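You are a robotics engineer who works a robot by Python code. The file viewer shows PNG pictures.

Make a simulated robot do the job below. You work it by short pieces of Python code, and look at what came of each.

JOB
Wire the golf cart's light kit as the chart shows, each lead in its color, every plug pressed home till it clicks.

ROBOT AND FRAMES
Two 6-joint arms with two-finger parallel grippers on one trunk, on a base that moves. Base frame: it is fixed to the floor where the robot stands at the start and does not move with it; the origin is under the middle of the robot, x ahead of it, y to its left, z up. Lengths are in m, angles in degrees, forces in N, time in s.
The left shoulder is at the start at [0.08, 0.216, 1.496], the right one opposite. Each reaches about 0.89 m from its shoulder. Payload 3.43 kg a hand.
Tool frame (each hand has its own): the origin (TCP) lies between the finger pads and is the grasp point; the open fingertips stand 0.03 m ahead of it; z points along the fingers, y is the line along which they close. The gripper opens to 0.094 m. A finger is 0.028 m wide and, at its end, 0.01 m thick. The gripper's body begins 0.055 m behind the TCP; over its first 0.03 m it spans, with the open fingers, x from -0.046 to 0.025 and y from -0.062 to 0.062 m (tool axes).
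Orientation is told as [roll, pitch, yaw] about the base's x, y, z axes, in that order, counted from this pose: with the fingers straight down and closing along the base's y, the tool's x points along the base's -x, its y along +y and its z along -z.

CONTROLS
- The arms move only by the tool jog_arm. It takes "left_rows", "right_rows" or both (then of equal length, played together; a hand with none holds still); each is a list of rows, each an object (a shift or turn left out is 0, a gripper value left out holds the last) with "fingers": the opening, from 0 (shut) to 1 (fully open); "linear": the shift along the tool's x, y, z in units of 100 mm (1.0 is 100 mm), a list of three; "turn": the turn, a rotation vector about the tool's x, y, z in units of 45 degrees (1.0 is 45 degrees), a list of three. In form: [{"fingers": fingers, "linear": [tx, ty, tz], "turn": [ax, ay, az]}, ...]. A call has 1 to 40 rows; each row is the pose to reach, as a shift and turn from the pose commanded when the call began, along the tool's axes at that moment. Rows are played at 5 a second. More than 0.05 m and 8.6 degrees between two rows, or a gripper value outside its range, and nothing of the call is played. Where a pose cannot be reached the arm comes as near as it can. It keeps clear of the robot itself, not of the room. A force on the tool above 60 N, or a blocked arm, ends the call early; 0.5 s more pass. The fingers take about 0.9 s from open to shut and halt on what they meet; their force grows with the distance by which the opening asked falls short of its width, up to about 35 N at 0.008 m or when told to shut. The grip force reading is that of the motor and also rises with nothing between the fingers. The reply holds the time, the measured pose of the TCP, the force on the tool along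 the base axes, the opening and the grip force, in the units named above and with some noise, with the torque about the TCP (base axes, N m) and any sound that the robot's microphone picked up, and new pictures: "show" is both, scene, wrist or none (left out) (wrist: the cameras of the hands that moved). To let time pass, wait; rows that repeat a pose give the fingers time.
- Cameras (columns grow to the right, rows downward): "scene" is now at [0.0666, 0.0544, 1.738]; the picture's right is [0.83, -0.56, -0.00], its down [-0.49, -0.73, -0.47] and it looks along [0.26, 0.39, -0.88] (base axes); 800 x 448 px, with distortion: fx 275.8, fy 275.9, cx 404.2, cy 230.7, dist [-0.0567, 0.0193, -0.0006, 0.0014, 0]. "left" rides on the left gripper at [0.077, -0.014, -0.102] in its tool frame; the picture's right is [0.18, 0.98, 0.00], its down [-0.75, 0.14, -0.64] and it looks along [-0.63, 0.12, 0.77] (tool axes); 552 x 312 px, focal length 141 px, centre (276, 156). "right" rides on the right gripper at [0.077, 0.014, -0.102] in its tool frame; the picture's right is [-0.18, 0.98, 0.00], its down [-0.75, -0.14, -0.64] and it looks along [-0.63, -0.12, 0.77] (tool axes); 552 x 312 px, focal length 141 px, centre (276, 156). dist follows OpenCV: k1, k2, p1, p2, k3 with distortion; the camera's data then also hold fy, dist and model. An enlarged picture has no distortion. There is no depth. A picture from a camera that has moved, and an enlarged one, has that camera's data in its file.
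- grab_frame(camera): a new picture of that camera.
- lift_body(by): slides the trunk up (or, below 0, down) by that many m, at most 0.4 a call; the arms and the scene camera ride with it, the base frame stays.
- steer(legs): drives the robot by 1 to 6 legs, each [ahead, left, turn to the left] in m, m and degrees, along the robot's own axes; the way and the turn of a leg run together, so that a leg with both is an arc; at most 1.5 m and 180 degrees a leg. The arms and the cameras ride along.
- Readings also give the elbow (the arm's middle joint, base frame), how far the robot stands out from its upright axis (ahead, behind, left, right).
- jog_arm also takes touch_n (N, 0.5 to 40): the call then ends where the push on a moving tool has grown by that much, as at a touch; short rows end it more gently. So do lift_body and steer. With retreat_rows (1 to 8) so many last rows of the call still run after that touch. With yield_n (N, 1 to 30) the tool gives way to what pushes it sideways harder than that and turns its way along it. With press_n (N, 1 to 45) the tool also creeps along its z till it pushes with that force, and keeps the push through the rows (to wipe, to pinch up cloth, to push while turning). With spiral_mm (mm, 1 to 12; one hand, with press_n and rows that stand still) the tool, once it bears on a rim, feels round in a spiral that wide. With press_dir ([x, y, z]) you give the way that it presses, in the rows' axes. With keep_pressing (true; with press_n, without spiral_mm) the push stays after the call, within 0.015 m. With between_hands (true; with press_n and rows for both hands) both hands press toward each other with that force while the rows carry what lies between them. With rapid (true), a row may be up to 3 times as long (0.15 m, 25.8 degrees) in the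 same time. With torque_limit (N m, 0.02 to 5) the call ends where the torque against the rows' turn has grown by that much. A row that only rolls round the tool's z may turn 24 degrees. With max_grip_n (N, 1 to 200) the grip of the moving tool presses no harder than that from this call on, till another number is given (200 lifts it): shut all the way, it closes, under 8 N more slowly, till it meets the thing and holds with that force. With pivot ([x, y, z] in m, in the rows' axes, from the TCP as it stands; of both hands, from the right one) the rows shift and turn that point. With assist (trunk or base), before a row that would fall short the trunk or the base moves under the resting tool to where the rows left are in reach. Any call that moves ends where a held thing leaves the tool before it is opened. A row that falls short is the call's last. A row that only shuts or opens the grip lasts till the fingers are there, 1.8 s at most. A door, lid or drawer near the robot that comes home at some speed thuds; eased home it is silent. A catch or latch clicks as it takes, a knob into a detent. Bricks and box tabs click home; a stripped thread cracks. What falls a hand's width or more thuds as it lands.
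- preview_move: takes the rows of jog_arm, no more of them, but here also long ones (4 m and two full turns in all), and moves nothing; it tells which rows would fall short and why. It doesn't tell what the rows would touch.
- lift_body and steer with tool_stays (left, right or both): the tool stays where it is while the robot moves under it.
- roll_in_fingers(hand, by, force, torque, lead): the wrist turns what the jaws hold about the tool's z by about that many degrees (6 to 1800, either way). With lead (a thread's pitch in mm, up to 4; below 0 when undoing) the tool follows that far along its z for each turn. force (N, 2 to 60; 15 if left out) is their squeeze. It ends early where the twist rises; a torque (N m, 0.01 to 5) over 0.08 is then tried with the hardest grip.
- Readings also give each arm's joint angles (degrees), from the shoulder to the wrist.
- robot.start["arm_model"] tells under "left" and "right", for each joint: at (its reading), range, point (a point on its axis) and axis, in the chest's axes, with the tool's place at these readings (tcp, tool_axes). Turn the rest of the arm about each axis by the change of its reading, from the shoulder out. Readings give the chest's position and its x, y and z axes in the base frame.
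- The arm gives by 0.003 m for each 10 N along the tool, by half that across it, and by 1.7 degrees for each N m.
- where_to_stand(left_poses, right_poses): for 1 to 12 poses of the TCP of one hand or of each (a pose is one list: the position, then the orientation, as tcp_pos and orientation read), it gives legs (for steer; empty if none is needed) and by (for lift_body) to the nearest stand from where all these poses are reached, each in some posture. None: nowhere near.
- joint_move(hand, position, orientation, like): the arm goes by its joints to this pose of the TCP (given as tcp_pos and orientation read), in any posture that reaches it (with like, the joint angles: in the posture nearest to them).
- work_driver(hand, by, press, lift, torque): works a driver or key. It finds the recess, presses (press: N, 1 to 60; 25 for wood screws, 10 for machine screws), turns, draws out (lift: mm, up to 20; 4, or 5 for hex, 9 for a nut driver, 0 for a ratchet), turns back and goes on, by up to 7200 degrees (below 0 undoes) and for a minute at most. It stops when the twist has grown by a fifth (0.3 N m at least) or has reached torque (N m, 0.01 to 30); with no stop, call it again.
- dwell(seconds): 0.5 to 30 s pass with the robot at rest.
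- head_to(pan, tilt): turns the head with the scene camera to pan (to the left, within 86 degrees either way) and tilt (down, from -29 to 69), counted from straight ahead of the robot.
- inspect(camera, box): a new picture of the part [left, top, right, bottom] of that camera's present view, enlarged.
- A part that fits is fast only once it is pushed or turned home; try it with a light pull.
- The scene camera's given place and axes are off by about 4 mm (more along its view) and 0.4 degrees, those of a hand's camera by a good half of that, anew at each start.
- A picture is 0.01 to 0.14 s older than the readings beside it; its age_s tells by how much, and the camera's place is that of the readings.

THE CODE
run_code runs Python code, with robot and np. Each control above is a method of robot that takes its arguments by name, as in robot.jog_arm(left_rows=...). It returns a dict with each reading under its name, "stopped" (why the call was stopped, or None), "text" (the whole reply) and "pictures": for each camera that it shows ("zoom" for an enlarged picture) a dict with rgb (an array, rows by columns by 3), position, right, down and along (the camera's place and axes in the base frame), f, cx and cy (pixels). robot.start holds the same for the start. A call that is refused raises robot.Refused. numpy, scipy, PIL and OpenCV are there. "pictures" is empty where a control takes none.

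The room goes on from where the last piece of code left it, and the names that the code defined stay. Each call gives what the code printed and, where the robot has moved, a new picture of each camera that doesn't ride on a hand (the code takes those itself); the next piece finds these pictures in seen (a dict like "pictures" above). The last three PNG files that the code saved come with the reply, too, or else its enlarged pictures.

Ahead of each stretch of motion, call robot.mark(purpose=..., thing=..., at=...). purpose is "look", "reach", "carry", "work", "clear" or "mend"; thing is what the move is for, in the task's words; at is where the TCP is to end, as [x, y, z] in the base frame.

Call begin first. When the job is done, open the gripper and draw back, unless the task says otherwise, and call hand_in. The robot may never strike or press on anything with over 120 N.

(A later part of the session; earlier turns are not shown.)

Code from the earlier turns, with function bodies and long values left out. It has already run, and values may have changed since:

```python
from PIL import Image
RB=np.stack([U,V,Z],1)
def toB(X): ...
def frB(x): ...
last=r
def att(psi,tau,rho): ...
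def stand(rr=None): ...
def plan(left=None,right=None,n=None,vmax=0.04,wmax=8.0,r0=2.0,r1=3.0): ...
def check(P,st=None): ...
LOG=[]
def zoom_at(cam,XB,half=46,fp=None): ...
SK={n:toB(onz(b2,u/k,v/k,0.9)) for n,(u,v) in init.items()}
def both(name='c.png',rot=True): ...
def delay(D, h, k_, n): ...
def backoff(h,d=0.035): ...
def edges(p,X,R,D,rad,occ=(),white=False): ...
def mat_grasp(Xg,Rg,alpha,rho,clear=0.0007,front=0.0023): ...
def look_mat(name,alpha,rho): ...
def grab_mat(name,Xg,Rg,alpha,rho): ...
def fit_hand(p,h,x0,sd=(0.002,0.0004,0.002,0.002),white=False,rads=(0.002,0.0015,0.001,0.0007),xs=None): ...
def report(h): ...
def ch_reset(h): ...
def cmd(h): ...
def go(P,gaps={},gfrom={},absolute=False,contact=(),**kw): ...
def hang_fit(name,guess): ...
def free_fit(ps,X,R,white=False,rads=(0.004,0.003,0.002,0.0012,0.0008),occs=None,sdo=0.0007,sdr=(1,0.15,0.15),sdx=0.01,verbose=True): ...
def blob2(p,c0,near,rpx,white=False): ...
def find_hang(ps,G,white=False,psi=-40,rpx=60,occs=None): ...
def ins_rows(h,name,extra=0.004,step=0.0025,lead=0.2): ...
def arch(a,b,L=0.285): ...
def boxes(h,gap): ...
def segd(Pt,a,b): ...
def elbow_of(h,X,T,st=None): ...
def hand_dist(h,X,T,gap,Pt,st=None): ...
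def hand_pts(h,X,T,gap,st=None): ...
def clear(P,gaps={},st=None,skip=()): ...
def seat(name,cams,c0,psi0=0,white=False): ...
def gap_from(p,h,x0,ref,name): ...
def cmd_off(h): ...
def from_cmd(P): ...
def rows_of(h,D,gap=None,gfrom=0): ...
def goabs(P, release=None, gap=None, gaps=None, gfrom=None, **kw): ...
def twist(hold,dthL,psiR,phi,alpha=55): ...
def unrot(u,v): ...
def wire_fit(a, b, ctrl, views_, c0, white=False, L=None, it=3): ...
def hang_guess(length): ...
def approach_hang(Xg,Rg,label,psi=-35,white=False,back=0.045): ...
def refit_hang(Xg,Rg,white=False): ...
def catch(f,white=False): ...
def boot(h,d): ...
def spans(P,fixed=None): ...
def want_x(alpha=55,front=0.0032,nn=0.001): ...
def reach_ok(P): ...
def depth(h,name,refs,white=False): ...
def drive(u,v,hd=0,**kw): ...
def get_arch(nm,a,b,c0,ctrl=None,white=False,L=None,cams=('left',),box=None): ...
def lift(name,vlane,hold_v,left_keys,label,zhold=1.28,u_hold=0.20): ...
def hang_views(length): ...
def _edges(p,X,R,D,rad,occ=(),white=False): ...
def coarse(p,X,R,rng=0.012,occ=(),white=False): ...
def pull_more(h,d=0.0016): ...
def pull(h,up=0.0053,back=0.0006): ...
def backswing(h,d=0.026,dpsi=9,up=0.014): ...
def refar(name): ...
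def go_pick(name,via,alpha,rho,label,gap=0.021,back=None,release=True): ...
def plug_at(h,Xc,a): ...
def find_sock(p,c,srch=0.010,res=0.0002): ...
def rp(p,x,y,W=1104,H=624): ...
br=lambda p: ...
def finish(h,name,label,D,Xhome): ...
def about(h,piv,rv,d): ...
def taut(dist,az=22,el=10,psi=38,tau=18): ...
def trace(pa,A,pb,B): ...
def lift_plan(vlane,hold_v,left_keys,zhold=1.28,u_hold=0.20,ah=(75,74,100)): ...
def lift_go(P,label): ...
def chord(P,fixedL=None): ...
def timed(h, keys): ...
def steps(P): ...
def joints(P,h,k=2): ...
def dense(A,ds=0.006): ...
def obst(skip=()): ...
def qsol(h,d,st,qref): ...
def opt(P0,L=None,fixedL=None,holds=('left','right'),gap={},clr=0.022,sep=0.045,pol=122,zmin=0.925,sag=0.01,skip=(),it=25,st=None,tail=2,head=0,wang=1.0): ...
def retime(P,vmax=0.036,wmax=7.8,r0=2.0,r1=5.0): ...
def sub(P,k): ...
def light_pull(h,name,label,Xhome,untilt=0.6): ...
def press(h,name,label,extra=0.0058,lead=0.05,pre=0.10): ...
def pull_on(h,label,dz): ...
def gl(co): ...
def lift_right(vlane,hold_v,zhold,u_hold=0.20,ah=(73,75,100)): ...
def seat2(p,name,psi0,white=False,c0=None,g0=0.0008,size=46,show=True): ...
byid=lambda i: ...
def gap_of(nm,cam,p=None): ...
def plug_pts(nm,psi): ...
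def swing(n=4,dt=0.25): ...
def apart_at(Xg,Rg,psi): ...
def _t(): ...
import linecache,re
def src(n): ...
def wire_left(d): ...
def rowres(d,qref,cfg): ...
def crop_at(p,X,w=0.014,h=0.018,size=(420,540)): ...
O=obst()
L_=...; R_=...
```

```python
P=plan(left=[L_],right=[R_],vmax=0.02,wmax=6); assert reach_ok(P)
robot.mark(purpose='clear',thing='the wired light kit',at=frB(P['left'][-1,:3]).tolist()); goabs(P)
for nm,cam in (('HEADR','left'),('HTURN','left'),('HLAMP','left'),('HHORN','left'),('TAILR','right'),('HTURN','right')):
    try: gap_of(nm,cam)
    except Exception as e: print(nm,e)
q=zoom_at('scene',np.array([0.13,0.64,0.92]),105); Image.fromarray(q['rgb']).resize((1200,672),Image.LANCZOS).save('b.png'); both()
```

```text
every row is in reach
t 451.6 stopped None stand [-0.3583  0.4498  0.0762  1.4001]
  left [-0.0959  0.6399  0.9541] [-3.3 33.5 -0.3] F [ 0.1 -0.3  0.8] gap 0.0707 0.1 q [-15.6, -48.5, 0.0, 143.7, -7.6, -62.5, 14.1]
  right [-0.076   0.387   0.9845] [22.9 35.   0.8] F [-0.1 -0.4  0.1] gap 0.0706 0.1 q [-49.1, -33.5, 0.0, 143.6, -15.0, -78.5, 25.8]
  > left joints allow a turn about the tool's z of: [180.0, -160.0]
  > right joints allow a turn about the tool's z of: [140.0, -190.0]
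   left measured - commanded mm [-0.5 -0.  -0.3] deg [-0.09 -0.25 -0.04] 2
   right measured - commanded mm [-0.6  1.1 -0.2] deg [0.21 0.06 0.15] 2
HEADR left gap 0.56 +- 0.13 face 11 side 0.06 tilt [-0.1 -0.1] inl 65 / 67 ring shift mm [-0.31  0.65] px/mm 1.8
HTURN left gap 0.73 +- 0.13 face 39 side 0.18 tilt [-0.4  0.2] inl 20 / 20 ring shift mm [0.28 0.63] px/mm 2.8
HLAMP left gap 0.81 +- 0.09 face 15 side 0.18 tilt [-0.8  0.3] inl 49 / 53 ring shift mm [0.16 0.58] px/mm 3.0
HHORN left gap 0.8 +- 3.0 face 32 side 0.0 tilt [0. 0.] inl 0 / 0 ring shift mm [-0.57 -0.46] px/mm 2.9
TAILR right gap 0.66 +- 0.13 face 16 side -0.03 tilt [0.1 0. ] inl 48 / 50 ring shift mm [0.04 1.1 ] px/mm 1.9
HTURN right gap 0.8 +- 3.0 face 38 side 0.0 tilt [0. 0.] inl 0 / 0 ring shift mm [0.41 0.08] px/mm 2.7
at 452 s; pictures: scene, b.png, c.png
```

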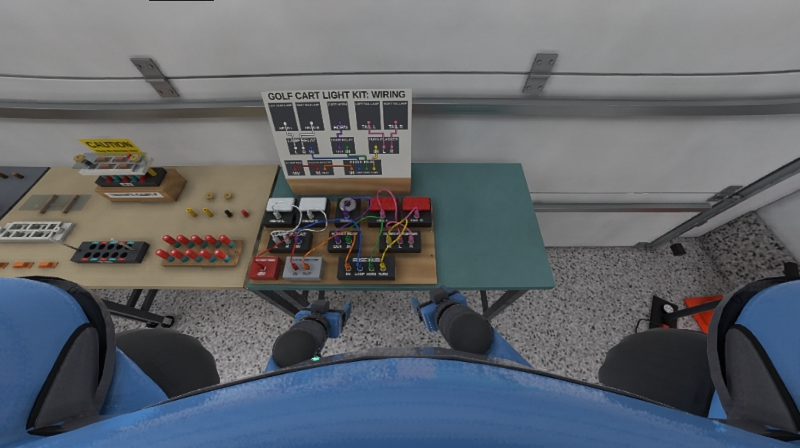

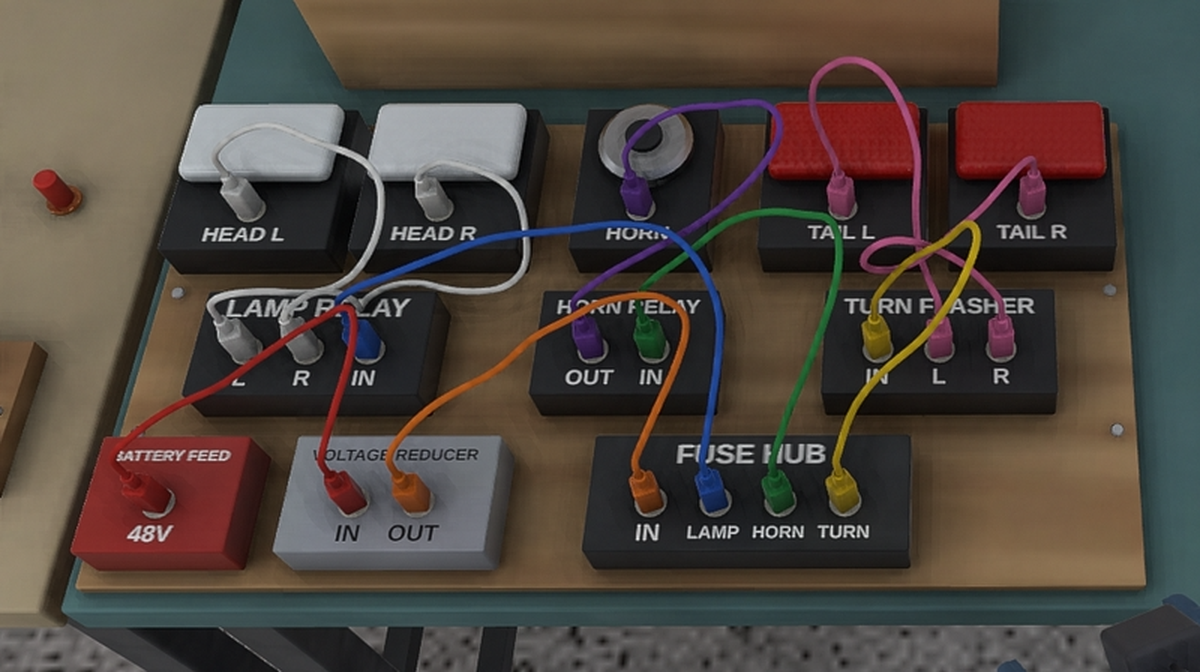

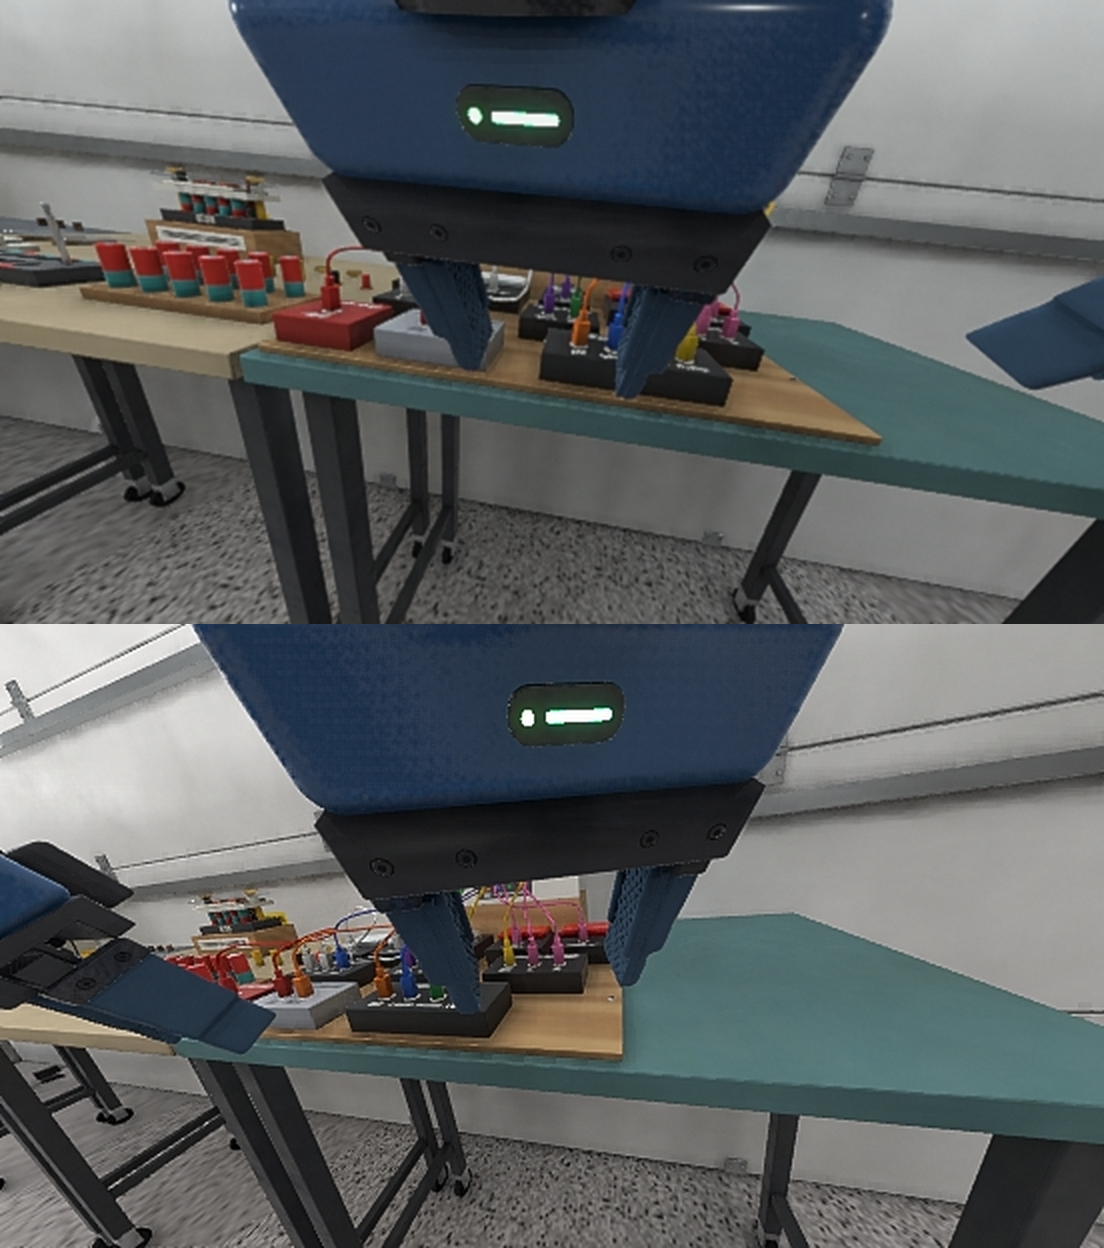

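Request:
hand_in()

```text
Handed in.
```

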